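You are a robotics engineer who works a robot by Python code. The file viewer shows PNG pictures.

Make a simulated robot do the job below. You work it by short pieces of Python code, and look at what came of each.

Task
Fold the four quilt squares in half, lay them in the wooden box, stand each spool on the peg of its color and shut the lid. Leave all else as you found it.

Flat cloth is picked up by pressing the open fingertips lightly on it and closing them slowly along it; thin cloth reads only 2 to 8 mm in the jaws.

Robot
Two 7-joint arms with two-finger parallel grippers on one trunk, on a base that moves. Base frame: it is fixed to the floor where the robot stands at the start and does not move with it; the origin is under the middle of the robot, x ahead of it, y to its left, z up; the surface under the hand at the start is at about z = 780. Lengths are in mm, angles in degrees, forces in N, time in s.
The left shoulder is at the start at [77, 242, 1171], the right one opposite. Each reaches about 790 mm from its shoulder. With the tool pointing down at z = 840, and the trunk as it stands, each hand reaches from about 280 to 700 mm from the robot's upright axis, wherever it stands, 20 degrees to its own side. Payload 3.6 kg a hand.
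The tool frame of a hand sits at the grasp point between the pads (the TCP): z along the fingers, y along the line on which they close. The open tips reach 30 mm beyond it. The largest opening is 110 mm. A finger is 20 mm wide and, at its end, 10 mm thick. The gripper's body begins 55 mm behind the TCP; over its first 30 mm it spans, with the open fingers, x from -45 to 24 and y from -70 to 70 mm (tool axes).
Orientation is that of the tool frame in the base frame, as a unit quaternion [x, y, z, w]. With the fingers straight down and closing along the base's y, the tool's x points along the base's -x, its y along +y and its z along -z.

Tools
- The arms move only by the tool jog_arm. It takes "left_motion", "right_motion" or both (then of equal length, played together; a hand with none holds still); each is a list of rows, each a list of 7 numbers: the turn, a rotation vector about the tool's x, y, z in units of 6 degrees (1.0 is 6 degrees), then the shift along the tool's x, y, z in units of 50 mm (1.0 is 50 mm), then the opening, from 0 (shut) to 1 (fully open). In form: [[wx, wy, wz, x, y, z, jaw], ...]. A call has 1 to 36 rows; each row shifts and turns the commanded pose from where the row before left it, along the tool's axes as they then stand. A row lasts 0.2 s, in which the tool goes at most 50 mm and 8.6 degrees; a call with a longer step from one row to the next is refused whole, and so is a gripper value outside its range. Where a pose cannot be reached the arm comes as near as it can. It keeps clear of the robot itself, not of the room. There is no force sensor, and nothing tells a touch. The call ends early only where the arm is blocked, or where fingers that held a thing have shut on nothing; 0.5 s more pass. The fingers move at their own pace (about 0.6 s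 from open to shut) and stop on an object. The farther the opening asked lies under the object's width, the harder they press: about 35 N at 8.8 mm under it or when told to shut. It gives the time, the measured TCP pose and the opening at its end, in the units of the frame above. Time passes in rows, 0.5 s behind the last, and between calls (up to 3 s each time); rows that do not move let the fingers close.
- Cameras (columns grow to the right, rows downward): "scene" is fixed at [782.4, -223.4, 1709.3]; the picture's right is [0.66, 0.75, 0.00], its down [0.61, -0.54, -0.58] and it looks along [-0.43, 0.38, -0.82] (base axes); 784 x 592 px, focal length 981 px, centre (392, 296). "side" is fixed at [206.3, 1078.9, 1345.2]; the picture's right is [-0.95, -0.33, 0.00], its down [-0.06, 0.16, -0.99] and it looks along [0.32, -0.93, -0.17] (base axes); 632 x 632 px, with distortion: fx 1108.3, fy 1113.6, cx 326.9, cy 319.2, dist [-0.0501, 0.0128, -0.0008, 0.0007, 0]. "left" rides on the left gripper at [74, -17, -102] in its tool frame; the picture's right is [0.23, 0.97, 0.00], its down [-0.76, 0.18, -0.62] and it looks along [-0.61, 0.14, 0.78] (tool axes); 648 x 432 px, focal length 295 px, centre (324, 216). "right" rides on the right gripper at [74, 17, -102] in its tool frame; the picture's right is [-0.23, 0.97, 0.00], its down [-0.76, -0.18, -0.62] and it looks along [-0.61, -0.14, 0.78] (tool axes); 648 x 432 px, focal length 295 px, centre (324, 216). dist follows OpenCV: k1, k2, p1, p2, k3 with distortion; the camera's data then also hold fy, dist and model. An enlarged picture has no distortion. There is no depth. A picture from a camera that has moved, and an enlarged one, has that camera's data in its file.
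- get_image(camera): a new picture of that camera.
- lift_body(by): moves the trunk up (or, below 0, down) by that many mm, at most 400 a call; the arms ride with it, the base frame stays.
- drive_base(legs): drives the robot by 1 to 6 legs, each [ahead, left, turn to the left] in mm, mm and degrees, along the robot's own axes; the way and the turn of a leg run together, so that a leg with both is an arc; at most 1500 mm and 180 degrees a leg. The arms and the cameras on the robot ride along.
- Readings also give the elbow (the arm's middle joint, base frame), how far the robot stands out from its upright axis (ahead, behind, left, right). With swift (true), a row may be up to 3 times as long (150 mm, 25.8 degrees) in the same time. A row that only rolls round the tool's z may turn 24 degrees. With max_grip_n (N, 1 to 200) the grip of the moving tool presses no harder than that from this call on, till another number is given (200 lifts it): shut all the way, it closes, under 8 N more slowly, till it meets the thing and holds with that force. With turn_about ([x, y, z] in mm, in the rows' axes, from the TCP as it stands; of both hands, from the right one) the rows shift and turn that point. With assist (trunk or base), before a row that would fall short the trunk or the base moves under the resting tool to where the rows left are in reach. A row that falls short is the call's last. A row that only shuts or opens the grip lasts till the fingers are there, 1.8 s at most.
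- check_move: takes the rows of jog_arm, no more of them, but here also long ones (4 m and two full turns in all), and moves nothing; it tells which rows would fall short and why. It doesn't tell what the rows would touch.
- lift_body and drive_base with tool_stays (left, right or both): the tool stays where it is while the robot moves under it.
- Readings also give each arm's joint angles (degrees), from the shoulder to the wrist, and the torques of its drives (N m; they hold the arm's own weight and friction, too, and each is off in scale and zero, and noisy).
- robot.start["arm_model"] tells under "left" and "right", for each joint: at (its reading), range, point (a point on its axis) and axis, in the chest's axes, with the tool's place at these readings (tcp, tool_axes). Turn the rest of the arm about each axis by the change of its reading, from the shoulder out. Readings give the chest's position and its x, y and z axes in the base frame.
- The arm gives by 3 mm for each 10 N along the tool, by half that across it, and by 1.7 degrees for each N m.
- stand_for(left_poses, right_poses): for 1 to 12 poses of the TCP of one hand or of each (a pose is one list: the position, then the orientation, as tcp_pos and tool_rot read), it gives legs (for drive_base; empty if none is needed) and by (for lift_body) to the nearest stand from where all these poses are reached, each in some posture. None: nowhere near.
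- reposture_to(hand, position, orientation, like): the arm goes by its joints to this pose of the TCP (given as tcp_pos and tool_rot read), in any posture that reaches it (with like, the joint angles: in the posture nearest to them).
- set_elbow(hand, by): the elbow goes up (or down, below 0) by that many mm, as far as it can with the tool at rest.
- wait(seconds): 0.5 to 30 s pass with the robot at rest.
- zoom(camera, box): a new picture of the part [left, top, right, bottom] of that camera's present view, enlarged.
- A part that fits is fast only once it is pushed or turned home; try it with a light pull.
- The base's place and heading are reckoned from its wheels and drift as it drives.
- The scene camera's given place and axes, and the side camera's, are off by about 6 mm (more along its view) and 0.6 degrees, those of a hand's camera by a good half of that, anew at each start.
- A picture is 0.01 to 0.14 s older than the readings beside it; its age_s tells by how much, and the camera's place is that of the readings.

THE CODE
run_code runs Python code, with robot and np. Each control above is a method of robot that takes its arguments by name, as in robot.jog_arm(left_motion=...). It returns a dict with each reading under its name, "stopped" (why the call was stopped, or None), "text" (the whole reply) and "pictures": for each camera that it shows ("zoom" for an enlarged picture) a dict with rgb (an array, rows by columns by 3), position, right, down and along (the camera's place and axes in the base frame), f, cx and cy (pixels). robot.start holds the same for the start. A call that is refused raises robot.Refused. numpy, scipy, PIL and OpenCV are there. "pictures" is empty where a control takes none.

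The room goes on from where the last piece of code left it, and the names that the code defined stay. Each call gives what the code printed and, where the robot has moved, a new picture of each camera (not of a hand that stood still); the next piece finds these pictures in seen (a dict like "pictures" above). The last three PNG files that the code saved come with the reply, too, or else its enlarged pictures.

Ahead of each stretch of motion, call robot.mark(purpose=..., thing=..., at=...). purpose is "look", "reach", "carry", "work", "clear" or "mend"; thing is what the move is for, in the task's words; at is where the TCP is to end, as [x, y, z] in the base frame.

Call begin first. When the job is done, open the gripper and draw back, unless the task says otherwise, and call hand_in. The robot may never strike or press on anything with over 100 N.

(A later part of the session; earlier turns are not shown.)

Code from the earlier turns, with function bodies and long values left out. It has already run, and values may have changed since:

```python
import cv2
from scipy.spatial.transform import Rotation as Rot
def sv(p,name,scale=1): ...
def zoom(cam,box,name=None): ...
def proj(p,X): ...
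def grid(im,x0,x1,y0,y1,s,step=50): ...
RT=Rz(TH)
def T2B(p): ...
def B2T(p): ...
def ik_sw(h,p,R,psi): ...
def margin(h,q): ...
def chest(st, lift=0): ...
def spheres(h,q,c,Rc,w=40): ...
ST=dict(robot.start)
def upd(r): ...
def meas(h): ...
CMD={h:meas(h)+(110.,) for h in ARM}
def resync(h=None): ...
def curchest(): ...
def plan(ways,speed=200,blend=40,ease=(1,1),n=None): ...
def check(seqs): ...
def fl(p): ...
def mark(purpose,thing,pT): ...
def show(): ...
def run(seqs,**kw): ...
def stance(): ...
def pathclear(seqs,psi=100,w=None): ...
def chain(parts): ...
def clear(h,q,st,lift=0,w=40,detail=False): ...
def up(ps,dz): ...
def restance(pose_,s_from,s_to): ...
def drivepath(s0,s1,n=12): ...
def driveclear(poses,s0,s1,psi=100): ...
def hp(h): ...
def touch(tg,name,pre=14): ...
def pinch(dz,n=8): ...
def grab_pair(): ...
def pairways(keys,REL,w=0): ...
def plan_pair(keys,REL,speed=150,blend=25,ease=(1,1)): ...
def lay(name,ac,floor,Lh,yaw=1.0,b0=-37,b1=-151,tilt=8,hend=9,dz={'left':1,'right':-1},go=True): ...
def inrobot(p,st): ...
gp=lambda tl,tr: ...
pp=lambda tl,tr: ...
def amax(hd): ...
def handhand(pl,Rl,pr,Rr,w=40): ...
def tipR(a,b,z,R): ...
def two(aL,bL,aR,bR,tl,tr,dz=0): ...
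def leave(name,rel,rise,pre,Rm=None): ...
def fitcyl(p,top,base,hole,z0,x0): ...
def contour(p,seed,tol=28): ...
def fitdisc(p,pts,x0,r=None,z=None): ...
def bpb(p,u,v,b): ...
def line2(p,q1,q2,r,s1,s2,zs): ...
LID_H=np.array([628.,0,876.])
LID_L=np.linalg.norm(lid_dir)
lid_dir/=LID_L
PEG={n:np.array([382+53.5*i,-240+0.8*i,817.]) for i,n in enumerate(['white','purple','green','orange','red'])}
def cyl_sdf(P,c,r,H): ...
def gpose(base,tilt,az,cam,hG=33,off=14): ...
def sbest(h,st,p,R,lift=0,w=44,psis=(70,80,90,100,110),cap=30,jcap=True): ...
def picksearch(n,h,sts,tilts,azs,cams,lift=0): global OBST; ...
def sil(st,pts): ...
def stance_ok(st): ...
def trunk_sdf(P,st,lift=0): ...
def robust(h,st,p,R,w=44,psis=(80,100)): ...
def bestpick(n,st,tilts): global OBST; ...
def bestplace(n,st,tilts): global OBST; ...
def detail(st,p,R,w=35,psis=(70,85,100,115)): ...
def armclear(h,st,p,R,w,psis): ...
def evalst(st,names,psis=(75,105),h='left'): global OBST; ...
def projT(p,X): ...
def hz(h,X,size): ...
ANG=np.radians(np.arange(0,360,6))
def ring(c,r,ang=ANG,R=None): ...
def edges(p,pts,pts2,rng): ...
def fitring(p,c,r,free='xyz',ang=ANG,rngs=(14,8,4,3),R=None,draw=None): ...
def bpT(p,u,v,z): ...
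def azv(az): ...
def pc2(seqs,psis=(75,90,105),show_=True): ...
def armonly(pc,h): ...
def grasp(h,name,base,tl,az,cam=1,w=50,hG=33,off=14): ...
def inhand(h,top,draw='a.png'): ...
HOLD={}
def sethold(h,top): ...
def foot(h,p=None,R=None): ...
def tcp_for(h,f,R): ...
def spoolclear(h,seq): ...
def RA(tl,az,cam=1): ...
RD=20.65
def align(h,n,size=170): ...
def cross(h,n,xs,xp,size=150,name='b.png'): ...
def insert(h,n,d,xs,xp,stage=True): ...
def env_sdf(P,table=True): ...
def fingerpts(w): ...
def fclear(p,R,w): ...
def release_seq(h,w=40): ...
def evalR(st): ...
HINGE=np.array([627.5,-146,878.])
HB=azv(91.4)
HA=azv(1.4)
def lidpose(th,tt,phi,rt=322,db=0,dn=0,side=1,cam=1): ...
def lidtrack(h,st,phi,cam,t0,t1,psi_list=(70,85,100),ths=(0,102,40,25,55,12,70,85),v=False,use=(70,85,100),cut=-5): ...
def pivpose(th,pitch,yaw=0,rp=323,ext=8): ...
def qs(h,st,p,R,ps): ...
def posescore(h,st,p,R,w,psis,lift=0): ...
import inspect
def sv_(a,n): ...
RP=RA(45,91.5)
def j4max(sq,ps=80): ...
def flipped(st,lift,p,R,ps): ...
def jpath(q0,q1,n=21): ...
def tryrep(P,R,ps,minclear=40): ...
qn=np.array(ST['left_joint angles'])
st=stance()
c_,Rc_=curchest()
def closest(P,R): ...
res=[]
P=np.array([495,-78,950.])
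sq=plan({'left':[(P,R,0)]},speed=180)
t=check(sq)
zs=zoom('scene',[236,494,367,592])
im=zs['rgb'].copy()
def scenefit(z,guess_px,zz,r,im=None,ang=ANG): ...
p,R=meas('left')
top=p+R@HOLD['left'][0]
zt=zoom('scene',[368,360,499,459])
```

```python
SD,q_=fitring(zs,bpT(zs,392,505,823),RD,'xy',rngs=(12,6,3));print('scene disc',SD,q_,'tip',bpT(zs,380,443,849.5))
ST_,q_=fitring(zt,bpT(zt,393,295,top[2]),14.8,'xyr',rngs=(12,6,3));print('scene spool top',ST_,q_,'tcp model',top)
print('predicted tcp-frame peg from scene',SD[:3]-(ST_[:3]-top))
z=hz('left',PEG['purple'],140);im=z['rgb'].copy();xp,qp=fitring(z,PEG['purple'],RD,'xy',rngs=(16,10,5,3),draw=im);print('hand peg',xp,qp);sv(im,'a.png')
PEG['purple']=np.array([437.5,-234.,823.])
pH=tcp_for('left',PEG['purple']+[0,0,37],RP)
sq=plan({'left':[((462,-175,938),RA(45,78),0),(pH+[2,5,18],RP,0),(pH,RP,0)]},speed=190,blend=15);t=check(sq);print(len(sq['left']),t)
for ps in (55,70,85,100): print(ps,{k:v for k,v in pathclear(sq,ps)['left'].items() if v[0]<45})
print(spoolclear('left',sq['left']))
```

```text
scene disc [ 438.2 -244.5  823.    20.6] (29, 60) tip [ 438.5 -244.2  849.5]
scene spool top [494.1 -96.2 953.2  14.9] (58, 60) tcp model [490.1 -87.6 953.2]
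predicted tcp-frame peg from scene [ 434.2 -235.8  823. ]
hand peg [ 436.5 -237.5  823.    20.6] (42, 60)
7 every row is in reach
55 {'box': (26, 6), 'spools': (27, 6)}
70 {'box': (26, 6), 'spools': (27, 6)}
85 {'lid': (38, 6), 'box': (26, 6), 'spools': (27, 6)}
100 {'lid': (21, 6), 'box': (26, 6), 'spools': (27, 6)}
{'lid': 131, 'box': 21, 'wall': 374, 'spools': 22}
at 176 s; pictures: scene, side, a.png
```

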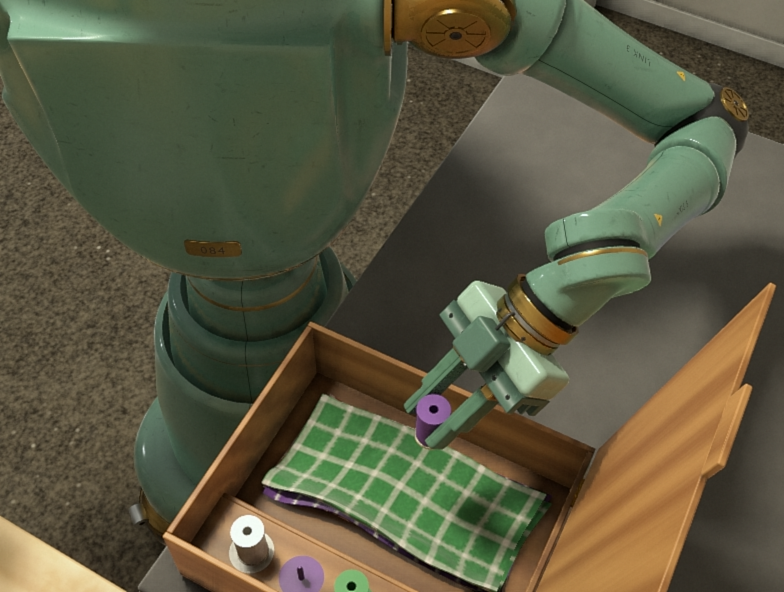

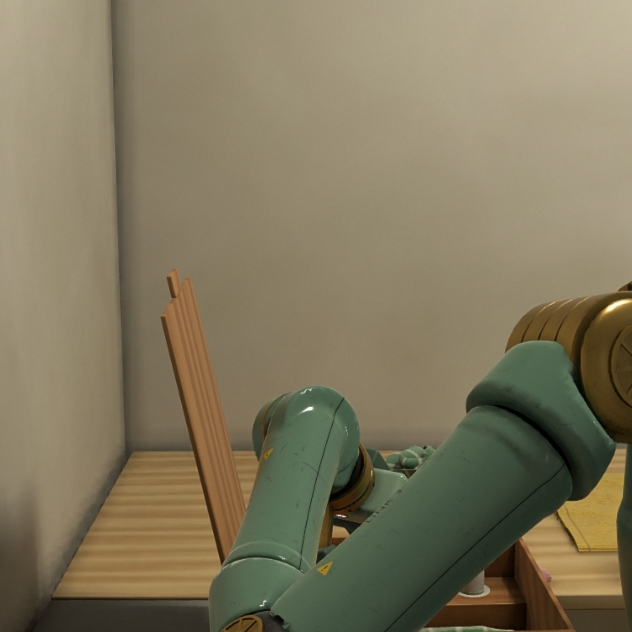

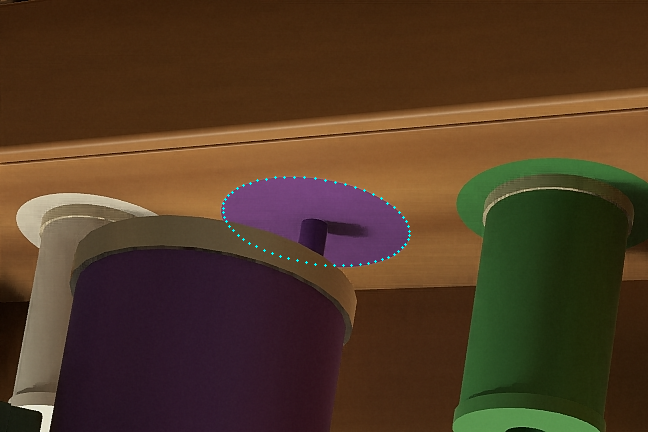

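```python
PEG['purple']=np.array([435.3,-236.2,823.])
pH=tcp_for('left',PEG['purple']+[0,0,36],RP)
sq=plan({'left':[((462,-175,938),RA(45,78),0),(pH+[2,5,18],RP,0),(pH,RP,0)]},speed=190,blend=15);t=check(sq);print(t)
if t.startswith('every'):
    mark('carry','purple spool',pH);run(sq);show()
    q=np.array(ST['left_joint angles']);print(clear('left',q,stance(),2,30,True))
    xs,xp,z=align('left','purple')
    p,R=meas('left');top=p+R@HOLD['left'][0]
    zs2=zoom('scene',[236,494,367,592]);im=zs2['rgb'].copy()
    s2,q_=fitring(zs2,top+(ST_[:3]-[490.1,-87.6,953.2]),14.8,'xy',rngs=(25,12,6,3),draw=im);print('scene top',s2,q_,'peg - spool (scene)',SD[:2]-s2[:2]);sv(im,'b.png')
    zoom('side',[372,505,477,610],'c.png')
```

```text
every row is in reach
stance [106.3 135.1 -61.8] chest z 1176.4 t 177.7
left p [ 433.2 -225.1  902.6] err [-1.1  0.   0.1] rot err [-0.2  0.2 -0.1] w 29.2 q [ 22.8  24.6 -30.8 128.8  48.2 -96.6  47.6] psi 34 tq [9.66, 1.98, 4.17, 5.21, -0.26, 0.34, -0.03]
right p [  92.  -332.8  984.1] err [-0.8 -0.1  0. ] rot err [0. 0. 0.] w 9.0 q [ 120.4   62.4 -115.3  135.5 -124.    82.9 -146.8] psi 101 tq [9.19, -1.34, 4.86, -0.13, -0.21, -0.31, -0.01]
{'lid': np.float64(123.39462832964861), 'box': np.float64(24.15099245267529), 'wall': np.float64(307.87682963932286), 'wood': np.float64(88.78577319057604), 'spools': np.float64(10.674381184137864), 'table': np.float64(42.569355128812845), 'trunk': np.float64(107.49202279449344)}
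spool top [ 433.7 -235.4  905.    14.8] (50, 60) expected [ 434.2 -236.1  905.6] | peg [ 436.9 -237.4  823.7   20.6] (58, 60) | peg - spool [ 3.3 -2. ]
scene top [ 434.3 -242.3  905.7   14.8] (45, 60) peg - spool (scene) [ 3.9 -2.1]
at 178 s; pictures: scene, left, side, a.png, b.png, c.png
```

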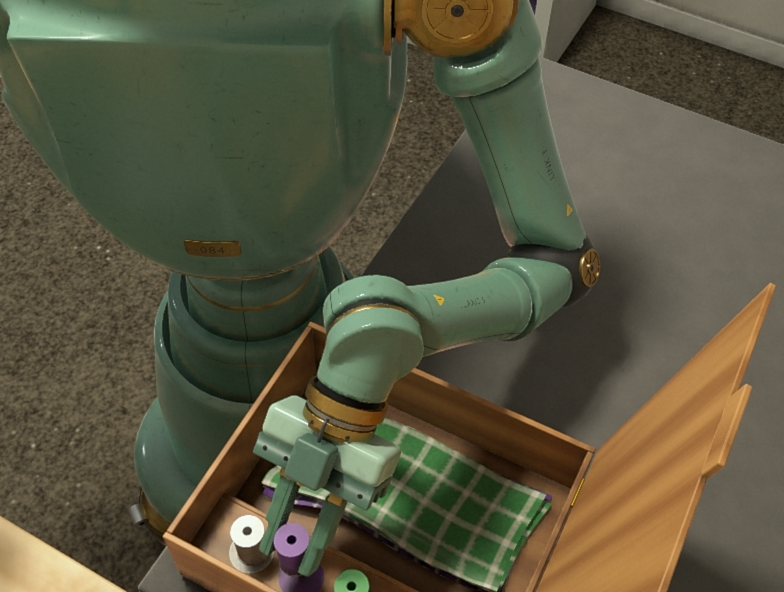

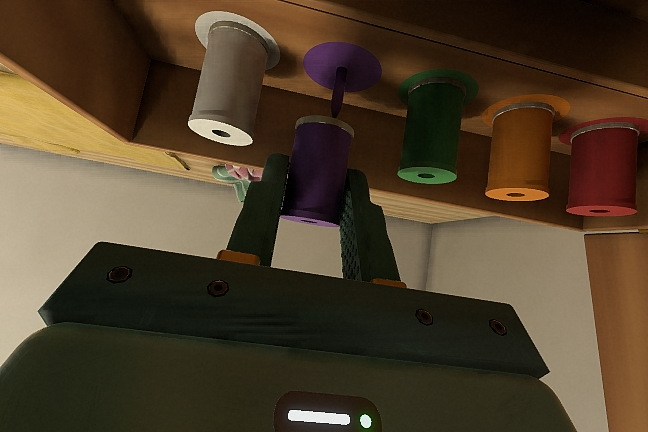

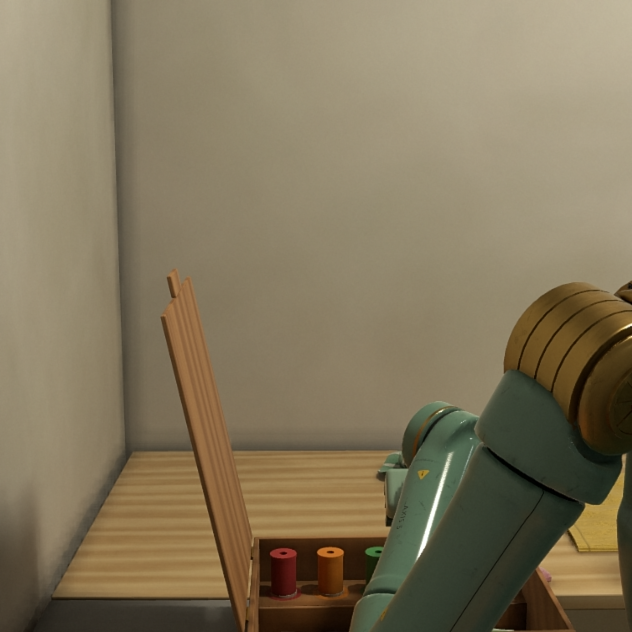

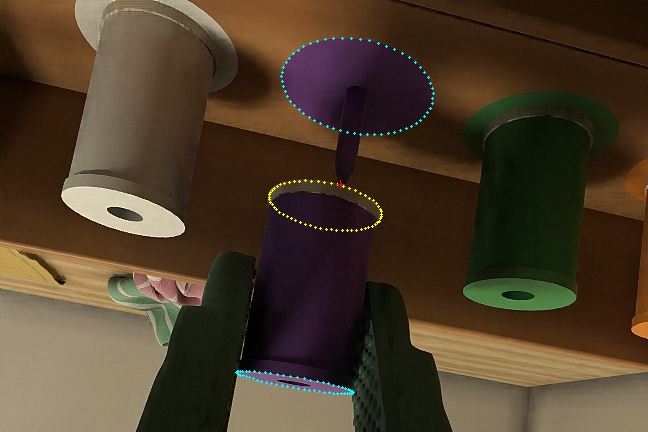

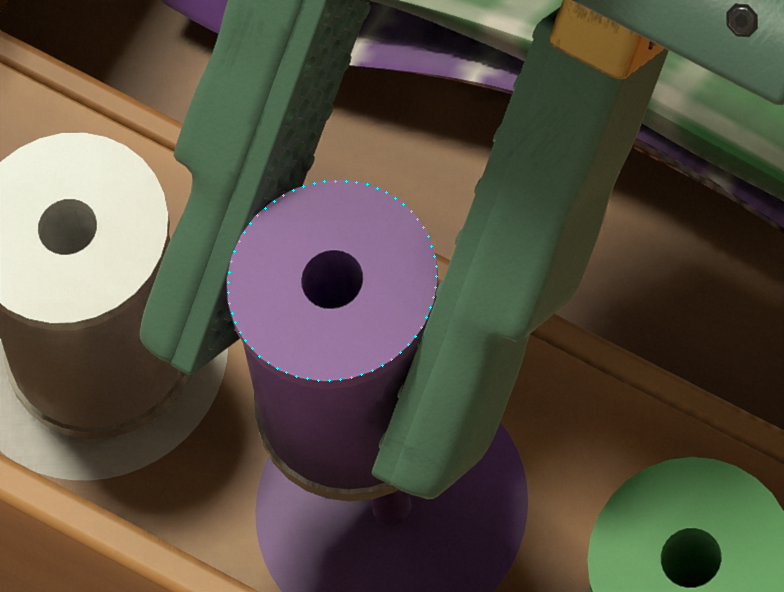

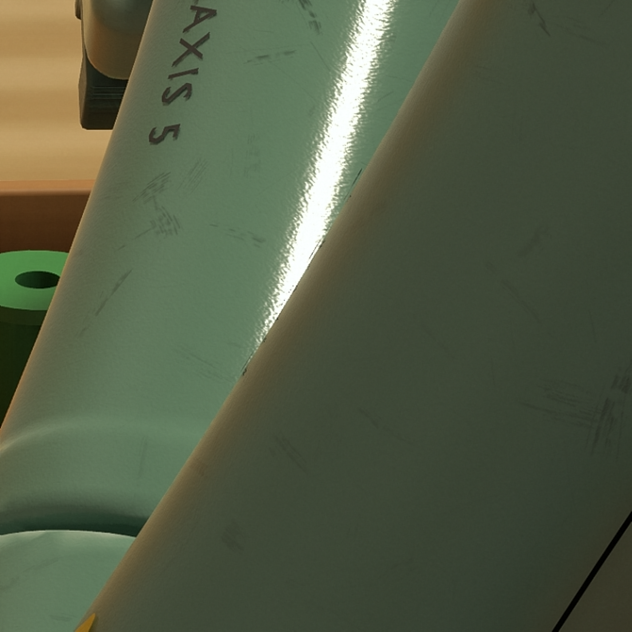

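```python
st=stance();c_,Rc_=curchest()
print(B2T(ST['left_elbow']))
for dz in (0,-36):
  for ps in (15,25,34,45,55,70):
    o=[q for q in ik_sw('left',Rc_.T@(pH+[3.5,-2,dz]-c_),Rc_.T@RP,ps) if q[1]<90 and q[5]<0][0]
    P,r,n=spheres('left',o,c_,Rc_,30);d=env_sdf(P)
    print(dz,ps,o.round(),'arm:',{k:round((d[k]-r)[n:].min()) for k in('box','table','lid')},'hand',round((d['box']-r)[:n].min()),'trunk',round((trunk_sdf(P,st)-r)[n:-3].min()))
```

```text
[503.  154.2 898.2]
0 15 [  16.   10.  -19.  128.   47. -103.   33.] arm: {'box': 32, 'table': 14, 'lid': 161} hand 20 trunk 0
0 25 [  20.   18.  -25.  128.   48. -100.   41.] arm: {'box': 39, 'table': 27, 'lid': 138} hand 20 trunk 14
0 34 [ 23.  25. -31. 128.  49. -96.  47.] arm: {'box': 47, 'table': 45, 'lid': 118} hand 20 trunk 26
0 45 [ 30.  33. -39. 128.  49. -92.  55.] arm: {'box': 60, 'table': 73, 'lid': 97} hand 20 trunk 38
0 55 [ 37.  39. -48. 128.  49. -87.  62.] arm: {'box': 73, 'table': 104, 'lid': 79} hand 20 trunk 47
0 70 [ 52.  46. -66. 128.  47. -80.  73.] arm: {'box': 98, 'table': 159, 'lid': 56} hand 20 trunk 58
-36 15 [ 12.  11. -19. 124.  41. -93.  28.] arm: {'box': 23, 'table': 9, 'lid': 162} hand 17 trunk 1
-36 25 [ 16.  18. -25. 124.  42. -90.  35.] arm: {'box': 28, 'table': 21, 'lid': 143} hand 17 trunk 14
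-36 34 [ 20.  25. -31. 124.  43. -87.  42.] arm: {'box': 34, 'table': 37, 'lid': 126} hand 17 trunk 25
-36 45 [ 26.  33. -40. 124.  43. -84.  51.] arm: {'box': 43, 'table': 63, 'lid': 104} hand 17 trunk 37
-36 55 [ 33.  39. -50. 124.  42. -80.  59.] arm: {'box': 54, 'table': 92, 'lid': 86} hand 17 trunk 46
-36 70 [ 48.  45. -68. 124.  40. -74.  71.] arm: {'box': 74, 'table': 143, 'lid': 62} hand 17 trunk 56
at 178 s; pictures: none, as the robot has not moved
```

```python
mark('work','purple spool',pH)
r=upd(robot.set_elbow(hand='left',by=70));show()
def both():
    xs,xp,z=align('left','purple')
    p,R=meas('left');top=p+R@HOLD['left'][0]
    zs2=zoom('scene',[236,494,367,592]);im=zs2['rgb'].copy()
    s2,q_=fitring(zs2,top+[0.1,-6.2,0],14.8,'xy',rngs=(25,12,6,3),draw=im);print('scene top',s2,q_,'peg - spool (scene)',SD[:2]-s2[:2]);sv(im,'b.png')
    return xs,xp,s2
xs,xp,s2=both()
```

```text
stance [106.5 135.6 -61.8] chest z 1177.3 t 178.7
left p [ 433.4 -224.9  902.8] err [-0.9  0.3  0.3] rot err [-0.2  0.  -0.2] w 29.2 q [ 41.1  41.6 -54.2 128.7  47.7 -85.   66.2] psi 60 tq [10.25, 3.38, 5.38, 4.31, -0.5, 0.32, -0.01]
right p [  92.4 -332.8  984.2] err [-0.4 -0.1  0.1] rot err [0. 0. 0.] w 9.0 q [ 120.2   62.4 -115.4  135.4 -124.1   82.8 -146.8] psi 101 tq [9.08, -1.97, 4.57, -0.43, -0.29, -0.38, 0.01]
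spool top [ 433.9 -235.6  905.2   14.8] (49, 60) expected [ 434.4 -235.9  905.8] | peg [ 436.  -237.   823.3   20.6] (58, 60) | peg - spool [ 2.1 -1.4]
scene top [ 435.9 -242.6  905.8   14.8] (44, 60) peg - spool (scene) [ 2.3 -1.9]
at 179 s; pictures: scene, side, a.png, b.png
```

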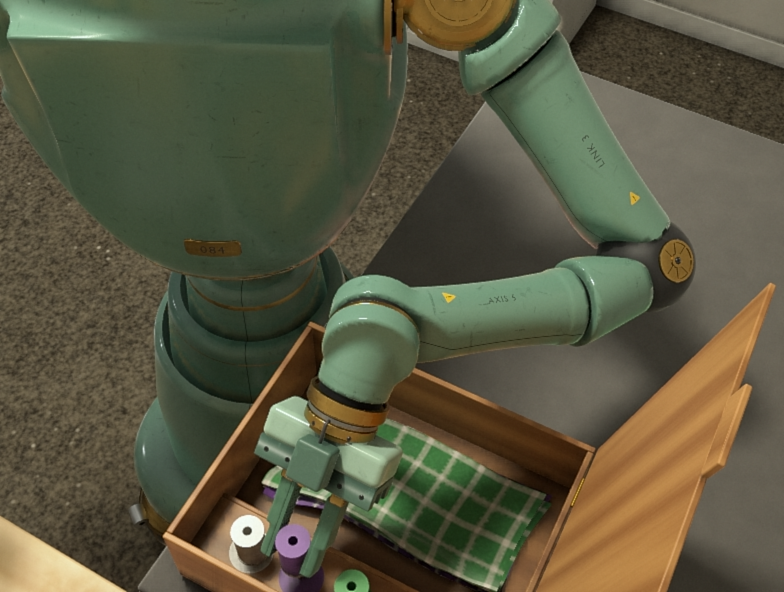

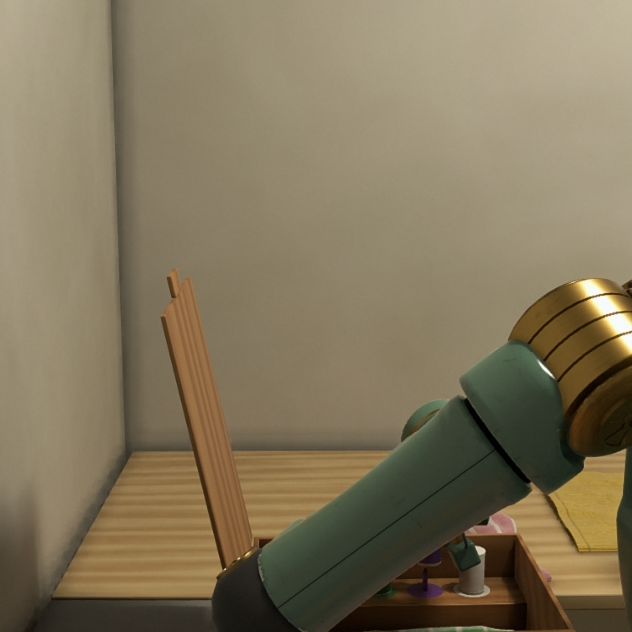

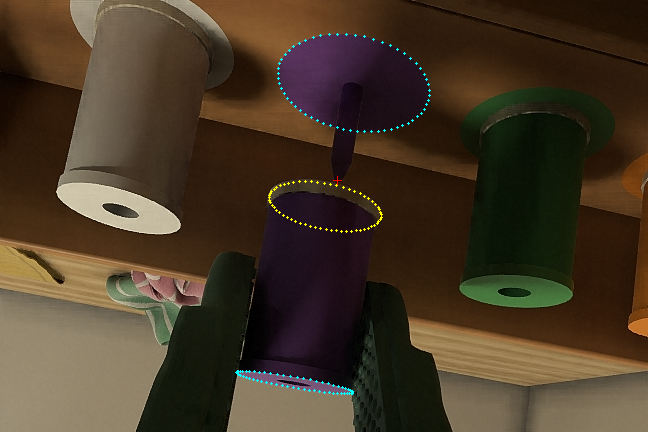

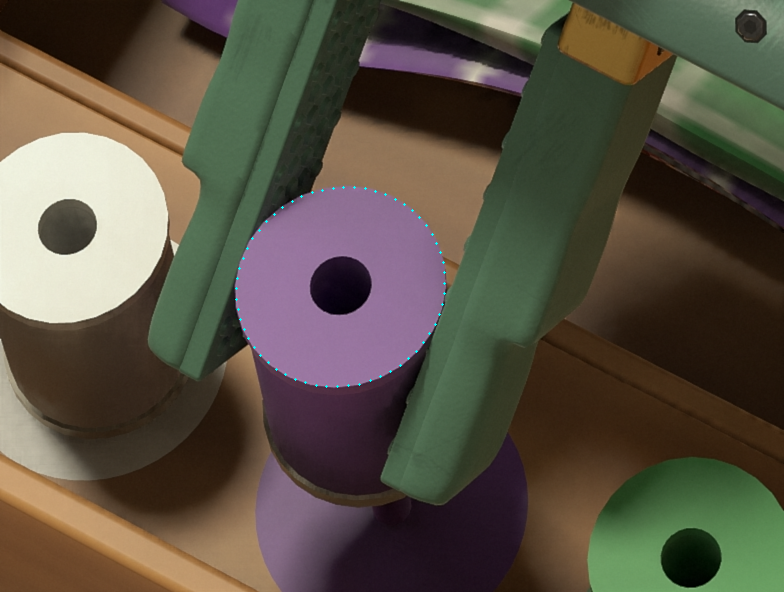

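```python
ok=insert('left','purple',[2.6,-1.7],xs,xp);show()
zoom('scene',[236,494,367,592],'b.png');zoom('side',[372,505,477,610],'c.png');
```

```text
half way: give [-0.  -0.5  0.2] spool [ 435.9 -236.7  886.2   14.8] (55, 60) slip [-1.   1.4 -0.4]
home: give [-0.3 -0.1  0.5]
stance [106.3 135.7 -61.8] chest z 1177.3 t 181.0
left p [ 435.7 -226.7  867.1] err [-1.2  0.2  0.8] rot err [-0.3  0.1 -0.3] w 29.2 q [ 37.5  41.2 -55.4 124.4  41.3 -77.8  62.8] psi 60 tq [10.52, 2.78, 5.64, 4.5, -0.38, 0.12, 0.04]
right p [  92.1 -332.7  984.2] err [-0.7  0.1  0.1] rot err [0. 0. 0.] w 9.0 q [ 120.2   62.4 -115.4  135.4 -124.1   82.8 -146.8] psi 101 tq [9.35, -1.59, 4.85, -0.1, -0.22, -0.3, 0.0]
at 181 s; pictures: scene, left, side, a.png, b.png, c.png
```

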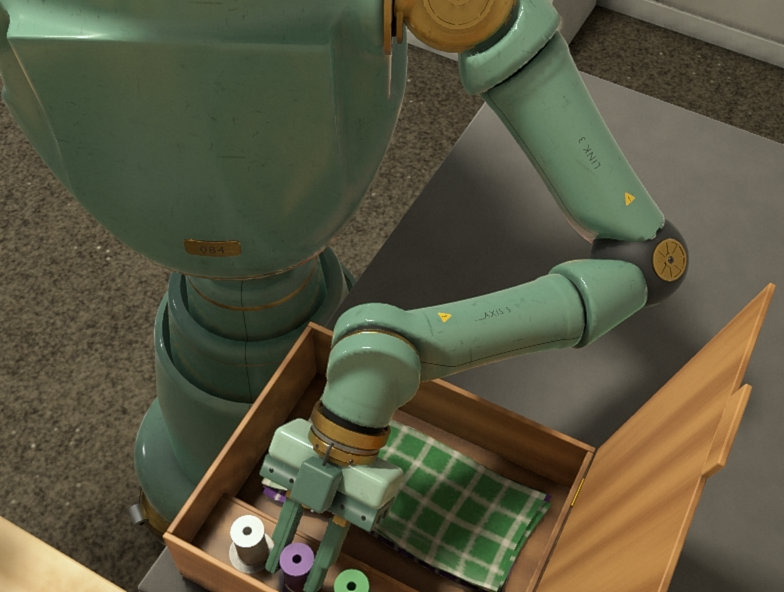

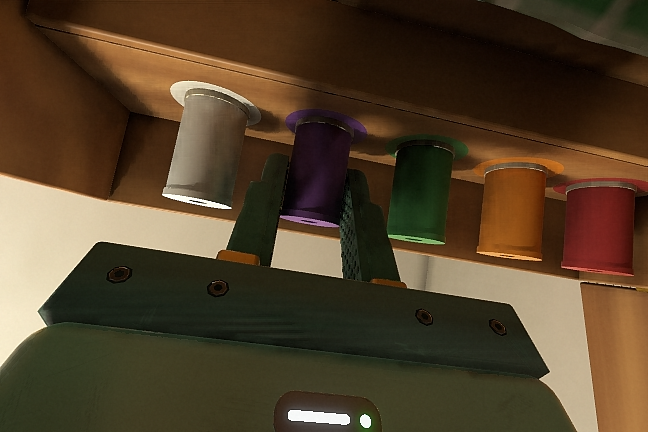

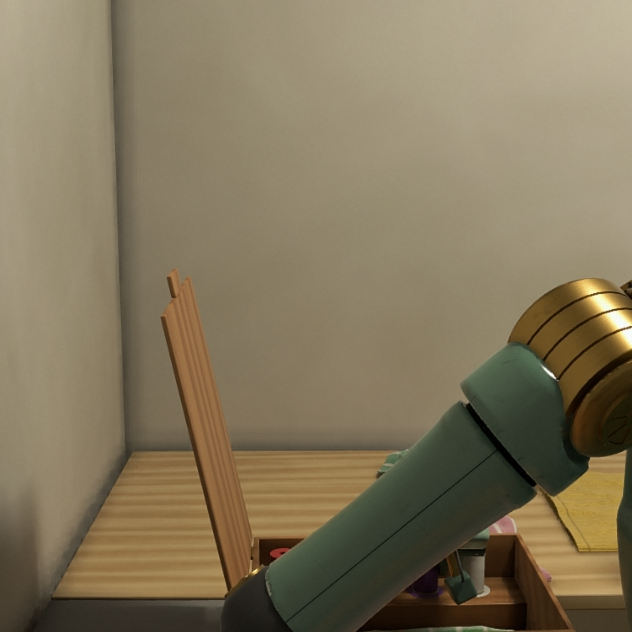

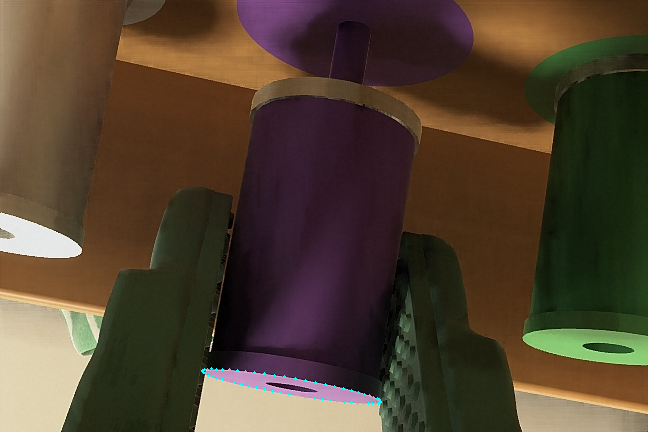

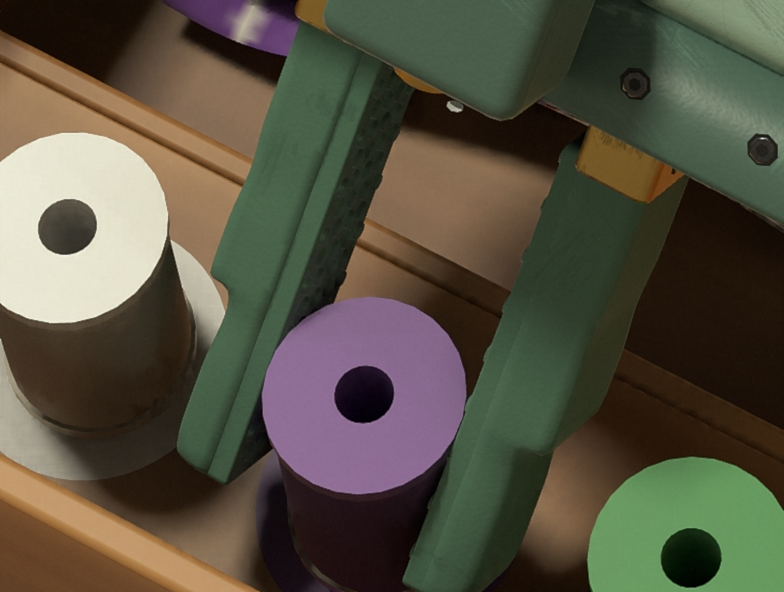

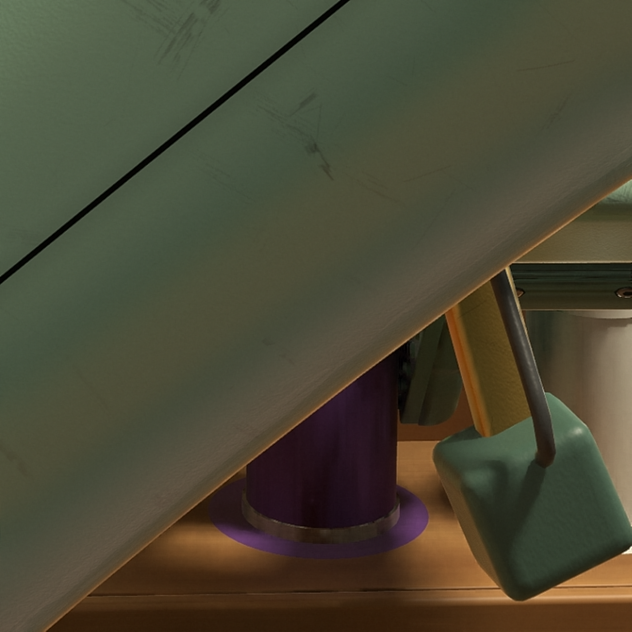

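```python
p,R,_=CMD['left']
pe=p-R[:,2]*45+[0,-6,18]
sq=chain([({'left':[(p+[0,0,0.6],R,37)]},dict(n=1,ease=(0,0))),({'left':[(p+[0,0,0.6],R,37)]},dict(n=1,ease=(0,0))),({'left':[(p-R[:,2]*25+[0,0,2],R,37),(pe,R,37)]},dict(speed=130,blend=10))])
t=check(sq);print(len(sq['left']),t,[fclear(*s) for s in sq['left']])
if t.startswith('every'):
    mark('clear','purple spool',pe);run(sq);show()
    zoom('scene',[205,470,367,592],'b.png')
```

```text
6 every row is in reach [{'box': 15.0, 'spools': 4.0}, {'box': 15.0, 'spools': 4.0}, {'box': 20.7, 'spools': 7.1}, {'spools': 9.8}, {'spools': 17.8}, {'spools': 23.9}]
stance [106.3 135.5 -61.8] chest z 1177.2 t 182.8
left p [ 435.5 -201.1  916.3] err [-0.6  0.   0.2] rot err [-0.1  0.2 -0.2] w 37.2 q [ 39.5  45.1 -52.2 134.4  49.9 -87.4  68.1] psi 61 tq [9.91, 2.44, 5.13, 3.92, -0.59, 0.22, 0.0]
right p [  92.1 -332.8  984. ] err [-0.7 -0.1 -0.1] rot err [0. 0. 0.] w 9.0 q [ 120.2   62.4 -115.4  135.4 -124.1   82.8 -146.8] psi 101 tq [9.84, -1.73, 4.8, -0.09, -0.2, -0.28, -0.01]
at 183 s; pictures: scene, left, side, b.png
```

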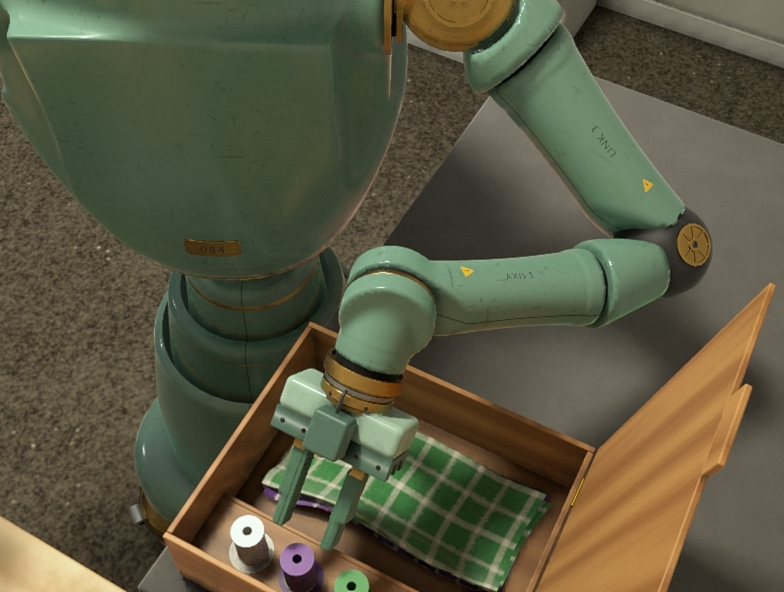

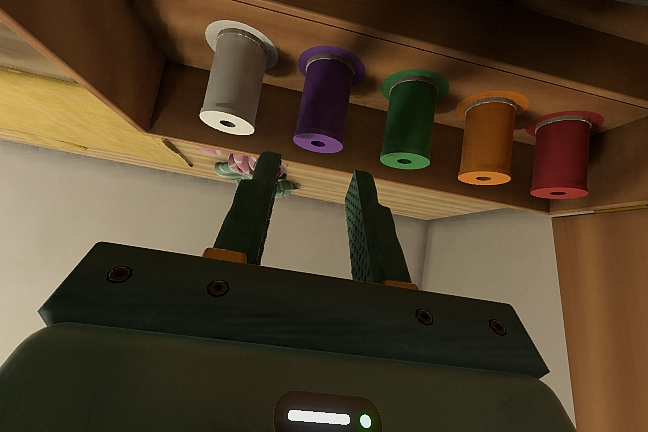

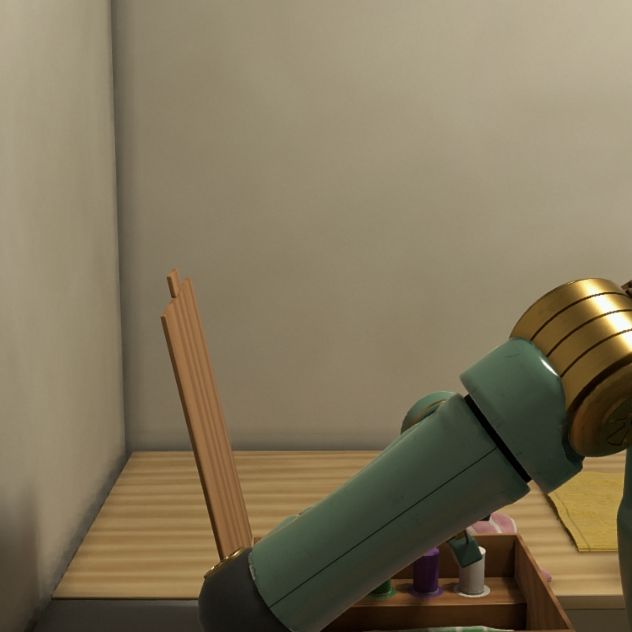

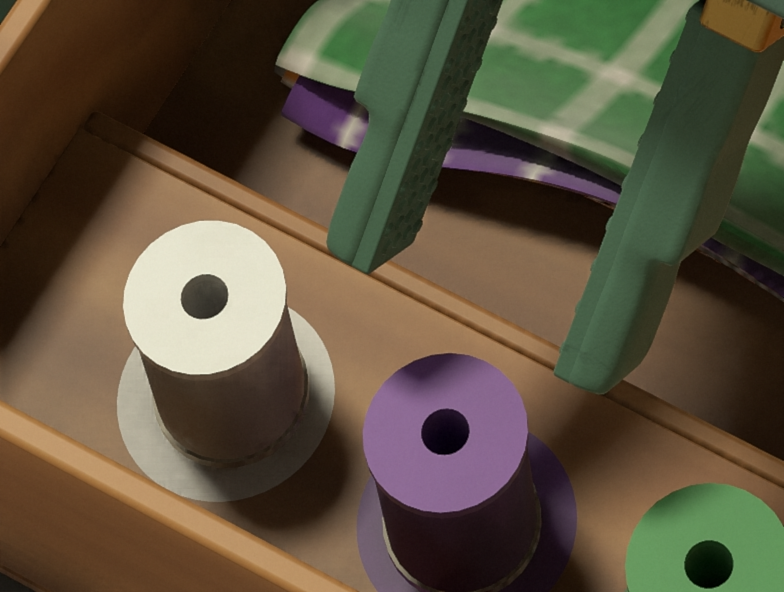

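```python
print(HINGE,HA,HB,LID_H,LID_L,lid_dir)
zA=zoom('scene',[653,376,784,490]);zB=zoom('side',[125,250,230,355]);zC=zoom('scene',[500,430,700,592])
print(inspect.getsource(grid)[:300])
def g_(z,n):
    im=z['rgb'].copy()
    for x in range(0,im.shape[1],50):
        cv2.line(im,(x,0),(x,6),(255,255,0));cv2.putText(im,str(x),(x,16),0,0.35,(255,255,0))
    for y in range(0,im.shape[0],50):
        cv2.line(im,(0,y),(6,y),(255,255,0));cv2.putText(im,str(y),(8,y+4),0,0.35,(255,255,0))
    sv_(im,n)
g_(zA,'a.png');g_(zB,'b.png');g_(zC,'c.png')
```

```text
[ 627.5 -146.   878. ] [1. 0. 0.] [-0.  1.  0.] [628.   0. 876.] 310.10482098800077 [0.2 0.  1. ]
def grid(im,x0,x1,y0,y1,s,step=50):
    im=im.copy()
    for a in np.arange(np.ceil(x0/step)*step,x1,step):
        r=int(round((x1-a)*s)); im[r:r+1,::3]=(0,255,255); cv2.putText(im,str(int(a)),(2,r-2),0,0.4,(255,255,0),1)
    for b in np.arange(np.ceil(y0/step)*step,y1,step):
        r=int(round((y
at 183 s; pictures: a.png, b.png, c.png
```

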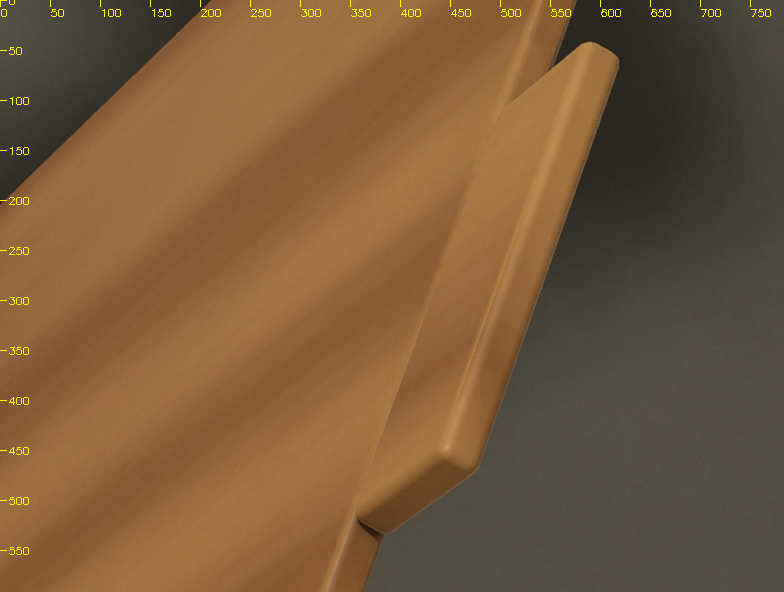

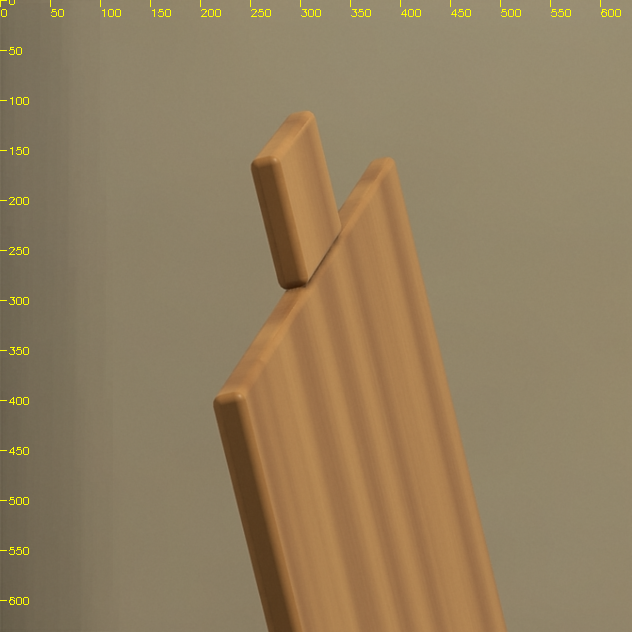

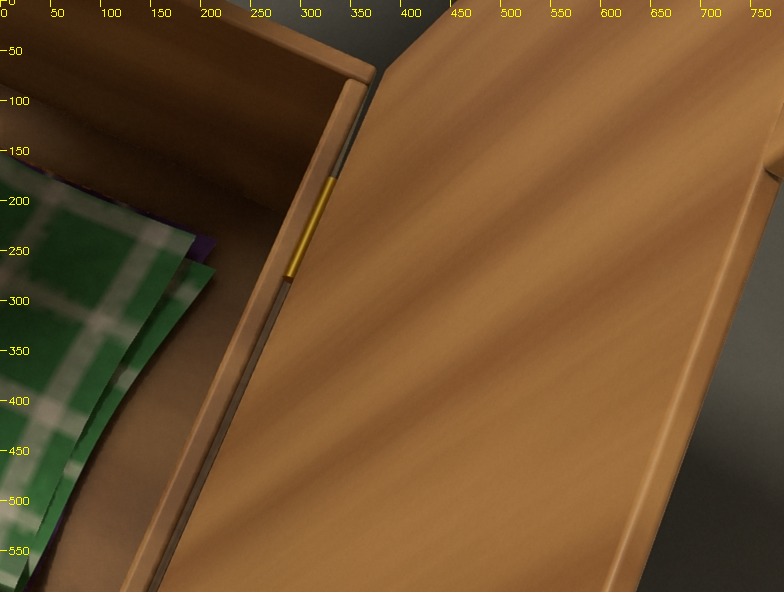

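```python
def tri2(obs):
    A_=np.zeros((3,3));b_=np.zeros(3)
    for p,u,v in obs:
        d=p['along']+p['right']*(u-p['cx'])/p['f']+p['down']*(v-p['cy'])/p['f'];d=np.array(d)/np.linalg.norm(d)
        M=np.eye(3)-np.outer(d,d);A_+=M;b_+=M@p['position']
    X=np.linalg.solve(A_,b_);return B2T(X),[np.round(np.array(proj(p,X))-[u,v],1) for p,u,v in obs]
pts={}
for n,(s_,d_) in {'top +b':((586,40),(277,156)),'top -b':((442,451),(313,112)),'base +b':((496,118),(308,283)),'base -b':((354,519),(341,231))}.items():
    pts[n],e=tri2([(zA,)+s_,(zB,)+d_]);print(n,pts[n],e)
ctr=(pts['top +b']+pts['top -b'])/2;cb=(pts['base +b']+pts['base -b'])/2
print(ctr,cb,np.linalg.norm(pts['top +b']-pts['top -b']),np.linalg.norm(ctr-cb),np.degrees(np.arctan2((ctr-cb)[2],-(ctr-cb)[0])))
for X in (ctr,cb): d=X-HINGE;print('r',np.hypot(d@HA,d[2]),'th',np.degrees(np.arctan2(d[2],-d@HA)),'b',d@HB)
print('hinge pin scene',bpT(zC,331,178,876),bpT(zC,287,279,876))
zl=hz('left',[627,-215,877],160);g_(zl,'a.png')
```

```text
top +b [ 699.5 -121.1 1205.1] [array([-40.3,  -9.5]), array([-27.6,  -3.6])]
top -b [ 700.5 -178.5 1205. ] [array([-43.8, -12.1]), array([-27.4,  -3.3])]
base +b [ 695.1 -121.6 1184.2] [array([-39.1, -10.1]), array([-27.7,  -3.1])]
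base -b [ 696.3 -179.  1184.5] [array([-42.1, -12.4]), array([-27.3,  -2.9])]
[ 700.  -149.8 1205. ] [ 695.7 -150.3 1184.4] 57.40150175199829 21.141418600492205 101.75935936717404
r 334.95532000157897 th 102.47812516927816 b -5.588675520151253
r 313.8187095902799 th 102.52471103740646 b -5.954448294574296
hinge pin scene [631.2 -56.4 876. ] [631.8 -86.8 876. ]
at 183 s; pictures: a.png
```

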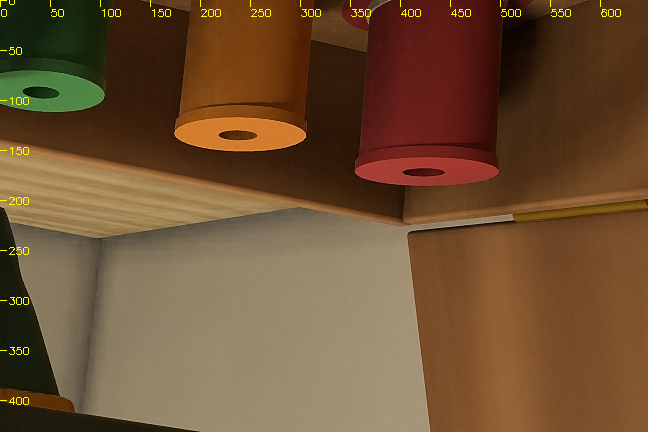

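```python
HINGE=np.array([630.5,-145.,877.])
st=stance();q=np.array(ST['left_joint angles']);qr=np.array(ST['right_joint angles'])
for L in (0,70,140,200): print(L,{k:round(v) for k,v in clear('left',q,st,2+L,35,True).items() if v<100})
for L in (160,200,240):
    print(L,[(th,posescore('left',st,*pivpose(th,0,180,327.5,7.5),60,(50,70,90),L)) for th in (102,80,60,40,20,0)])
pG,RG=pivpose(102.1,0,180,327.5,7.5);print(pG,RG)
```

```text
0 {'lid': 85, 'box': 51, 'spools': 26}
70 {'lid': 95, 'spools': 91}
140 {}
200 {}
160 [(102, (-99, 'noIK')), (80, (-99, 'noIK')), (60, (-99, 'noIK')), (40, (-99, 'noIK')), (20, (15, 'j6')), (0, (60, 'j2'))]
200 [(102, (-5, 'j6')), (80, (-99, 'noIK')), (60, (-99, 'noIK')), (40, (-99, 'noIK')), (20, (35, 'j6')), (0, (59, 'j2'))]
240 [(102, (14, 'j6')), (80, (-99, 'noIK')), (60, (-99, 'noIK')), (40, (8, 'j6')), (20, (51, 'j6')), (0, (56, 'j2'))]
[ 701.6 -143.3 1219.2] [[ 1.  0.  0.]
 [ 0. -1.  0.]
 [ 0.  0. -1.]]
at 183 s; pictures: none, as the robot has not moved
```

```python
def qq(st,L,p,R,ps):
    c,Rc=chest(st,L);o=[q for q in ik_sw('left',Rc.T@(np.array(p)-c),Rc.T@R,ps) if q[1]<90 and q[5]<0]
    return o[0].round().astype(int).tolist() if o else None
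for L in (200,280):
  for pitch in (0,):
    for th in (102,80,55,30,0):
        p,R=pivpose(th,pitch,180,327.5,7.5)
        print(L,pitch,th,[qq(st,L,p,R,ps) for ps in (65,85,105)])
print('side tilt toward +b (about the lid normal is not possible for a pivot); other yaw')
for L in (200,):
    for th in (102,80,55,30,0):
        p,R=pivpose(th,0,0,327.5,7.5)
        print(L,'yaw0',th,[qq(st,L,p,R,ps) for ps in (65,85,105)])
print(robot.stand_for(left_poses=[fl(T2B(p))+[float(v) for v in Rot.from_matrix(RT@R).as_quat()] for p,R in [pivpose(th,0,180,327.5,7.5) for th in (102,80,55,30,0)]]).get('text'))
```

```text
200 0 102 [[80, 55, -54, 87, 131, -140, -38], [103, 60, -89, 87, 131, -116, -51], [127, 56, -124, 87, 135, -97, -63]]
200 0 80 [[76, 51, -51, 108, 143, -150, -5], [100, 57, -84, 108, 133, -119, -25], [127, 54, -119, 108, 133, -96, -38]]
200 0 55 [[69, 38, -57, 122, 137, -149, 18], [89, 44, -81, 122, 125, -117, 0], [112, 42, -108, 122, 121, -93, -12]]
200 0 30 [[60, 26, -71, 119, 108, -134, 15], [78, 29, -91, 119, 104, -109, 9], [97, 26, -110, 119, 102, -86, 4]]
200 0 0 [[49, 18, -84, 97, 73, -103, -6], [64, 18, -103, 97, 78, -88, -2], [78, 12, -120, 97, 81, -72, 2]]
280 0 102 [[67, 54, -49, 86, 116, -127, -48], [89, 60, -83, 86, 119, -107, -56], [114, 57, -119, 86, 125, -88, -65]]
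280 0 80 [[63, 50, -50, 108, 123, -136, -18], [87, 57, -81, 108, 119, -110, -30], [114, 54, -117, 108, 120, -88, -40]]
280 0 55 [[59, 38, -60, 119, 113, -134, 1], [80, 43, -85, 119, 108, -108, -7], [102, 41, -111, 119, 107, -85, -13]]
280 0 30 [[53, 26, -76, 111, 89, -118, 0], [71, 27, -96, 111, 89, -99, 1], [87, 23, -116, 111, 90, -79, 1]]
280 0 0 [[44, 14, -87, 81, 63, -87, -18], [57, 13, -105, 81, 70, -75, -12], [68, 8, -123, 81, 75, -62, -7]]
side tilt toward +b (about the lid normal is not possible for a pivot); other yaw
200 yaw0 102 [[80, 55, -54, 87, 131, -140, 142], [103, 60, -89, 87, 131, -116, 129], [127, 56, -124, 87, 135, -97, 117]]
200 yaw0 80 [[76, 51, -51, 108, 143, -150, 175], [100, 57, -84, 108, 133, -119, 155], [127, 54, -119, 108, 133, -96, 142]]
200 yaw0 55 [[69, 38, -57, 122, 137, -149, -162], [89, 44, -81, 122, 125, -117, 180], [112, 42, -108, 122, 121, -93, 168]]
200 yaw0 30 [[60, 26, -71, 119, 108, -134, -165], [78, 29, -91, 119, 104, -109, -171], [97, 26, -110, 119, 102, -86, -176]]
200 yaw0 0 [[49, 18, -84, 97, 73, -103, 174], [64, 18, -103, 97, 78, -88, 178], [78, 12, -120, 97, 81, -72, -178]]
legs: [[75.0, 0.0, 0.0]]
by: 0.0
at 183 s; pictures: scene, side
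```

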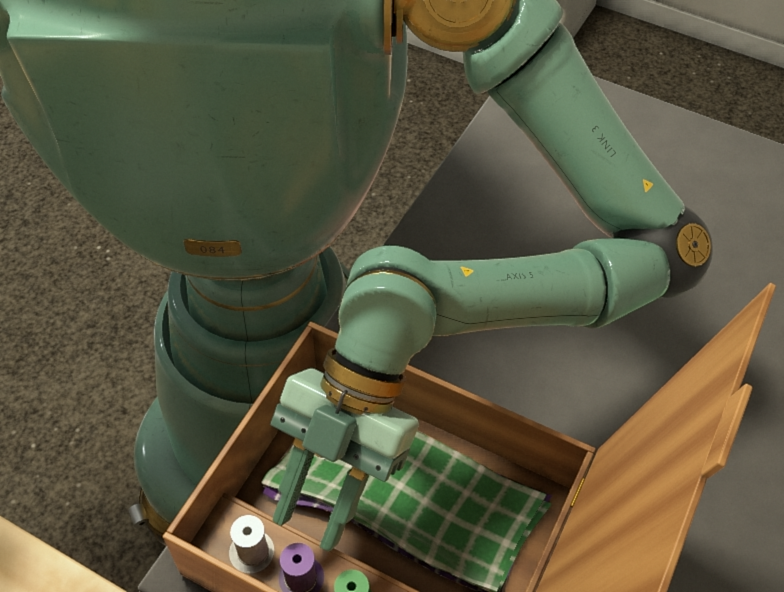

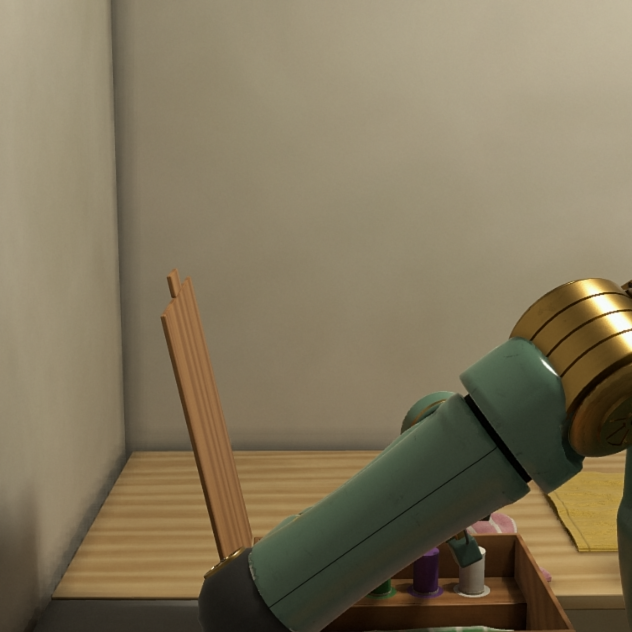

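```python
mark('reach','lid',CMD['left'][0]+[0,0,250])
r=upd(robot.lift_body(by=250));print(r['text'][-700:]);resync();show();print(ST['chest position'],ST['chest axes'])
```

```text
ft_joint angles: [33.5, 40.1, -48.1, 124.3, 53.0, -84.6, 59.3]
left_joint torques: [11.86, 3.46, 5.75, 4.81, -0.44, 0.28, 0.09]
left_elbow: [472.0, 362.2, 1222.8]
right_tcp_pos: [201.1, -281.7, 1233.7]
right_tool_rot: [0.212, 0.969, -0.025, 0.127]
right_opening: 9.0
right_joint angles: [99.6, 59.2, -101.7, 124.4, -125.8, 87.9, -156.1]
right_joint torques: [11.54, 0.31, 5.72, 0.33, -0.11, -0.21, -0.04]
right_elbow: [-119.9, -345.2, 1446.9]
trunk travel left (down, up): [-540.0, 223.0]
robot x, y, heading: [53.6, 165.4, -41.7]
stands out: [490.0, 290.0, 500.0, 560.0]
chest position: [59.6, 158.2, 1425.7]
chest axes: [[0.7449, -0.6669, -0.0179], [0.667, 0.745, 0.0001], [0.0133, -0.012, 0.9998]]
stance [ 82.8 179.3 -61.8] chest z 1425.7 t 186.4
left p [ 435.3 -201.3 1165.8] err [0. 0. 0.] rot err [0. 0. 0.] w 37.2 q [ 33.5  40.1 -48.1 124.3  53.  -84.6  59.3] psi 56 tq [11.86, 3.46, 5.75, 4.81, -0.44, 0.28, 0.09]
right p [  92.6 -333.5 1233.7] err [0. 0. 0.] rot err [0. 0. 0.] w 9.0 q [  99.6   59.2 -101.7  124.4 -125.8   87.9 -156.1] psi 96 tq [11.54, 0.31, 5.72, 0.33, -0.11, -0.21, -0.04]
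[59.6, 158.2, 1425.7] [[0.7449, -0.6669, -0.0179], [0.667, 0.745, 0.0001], [0.0133, -0.012, 0.9998]]
at 186 s; pictures: scene, right, left, side
```

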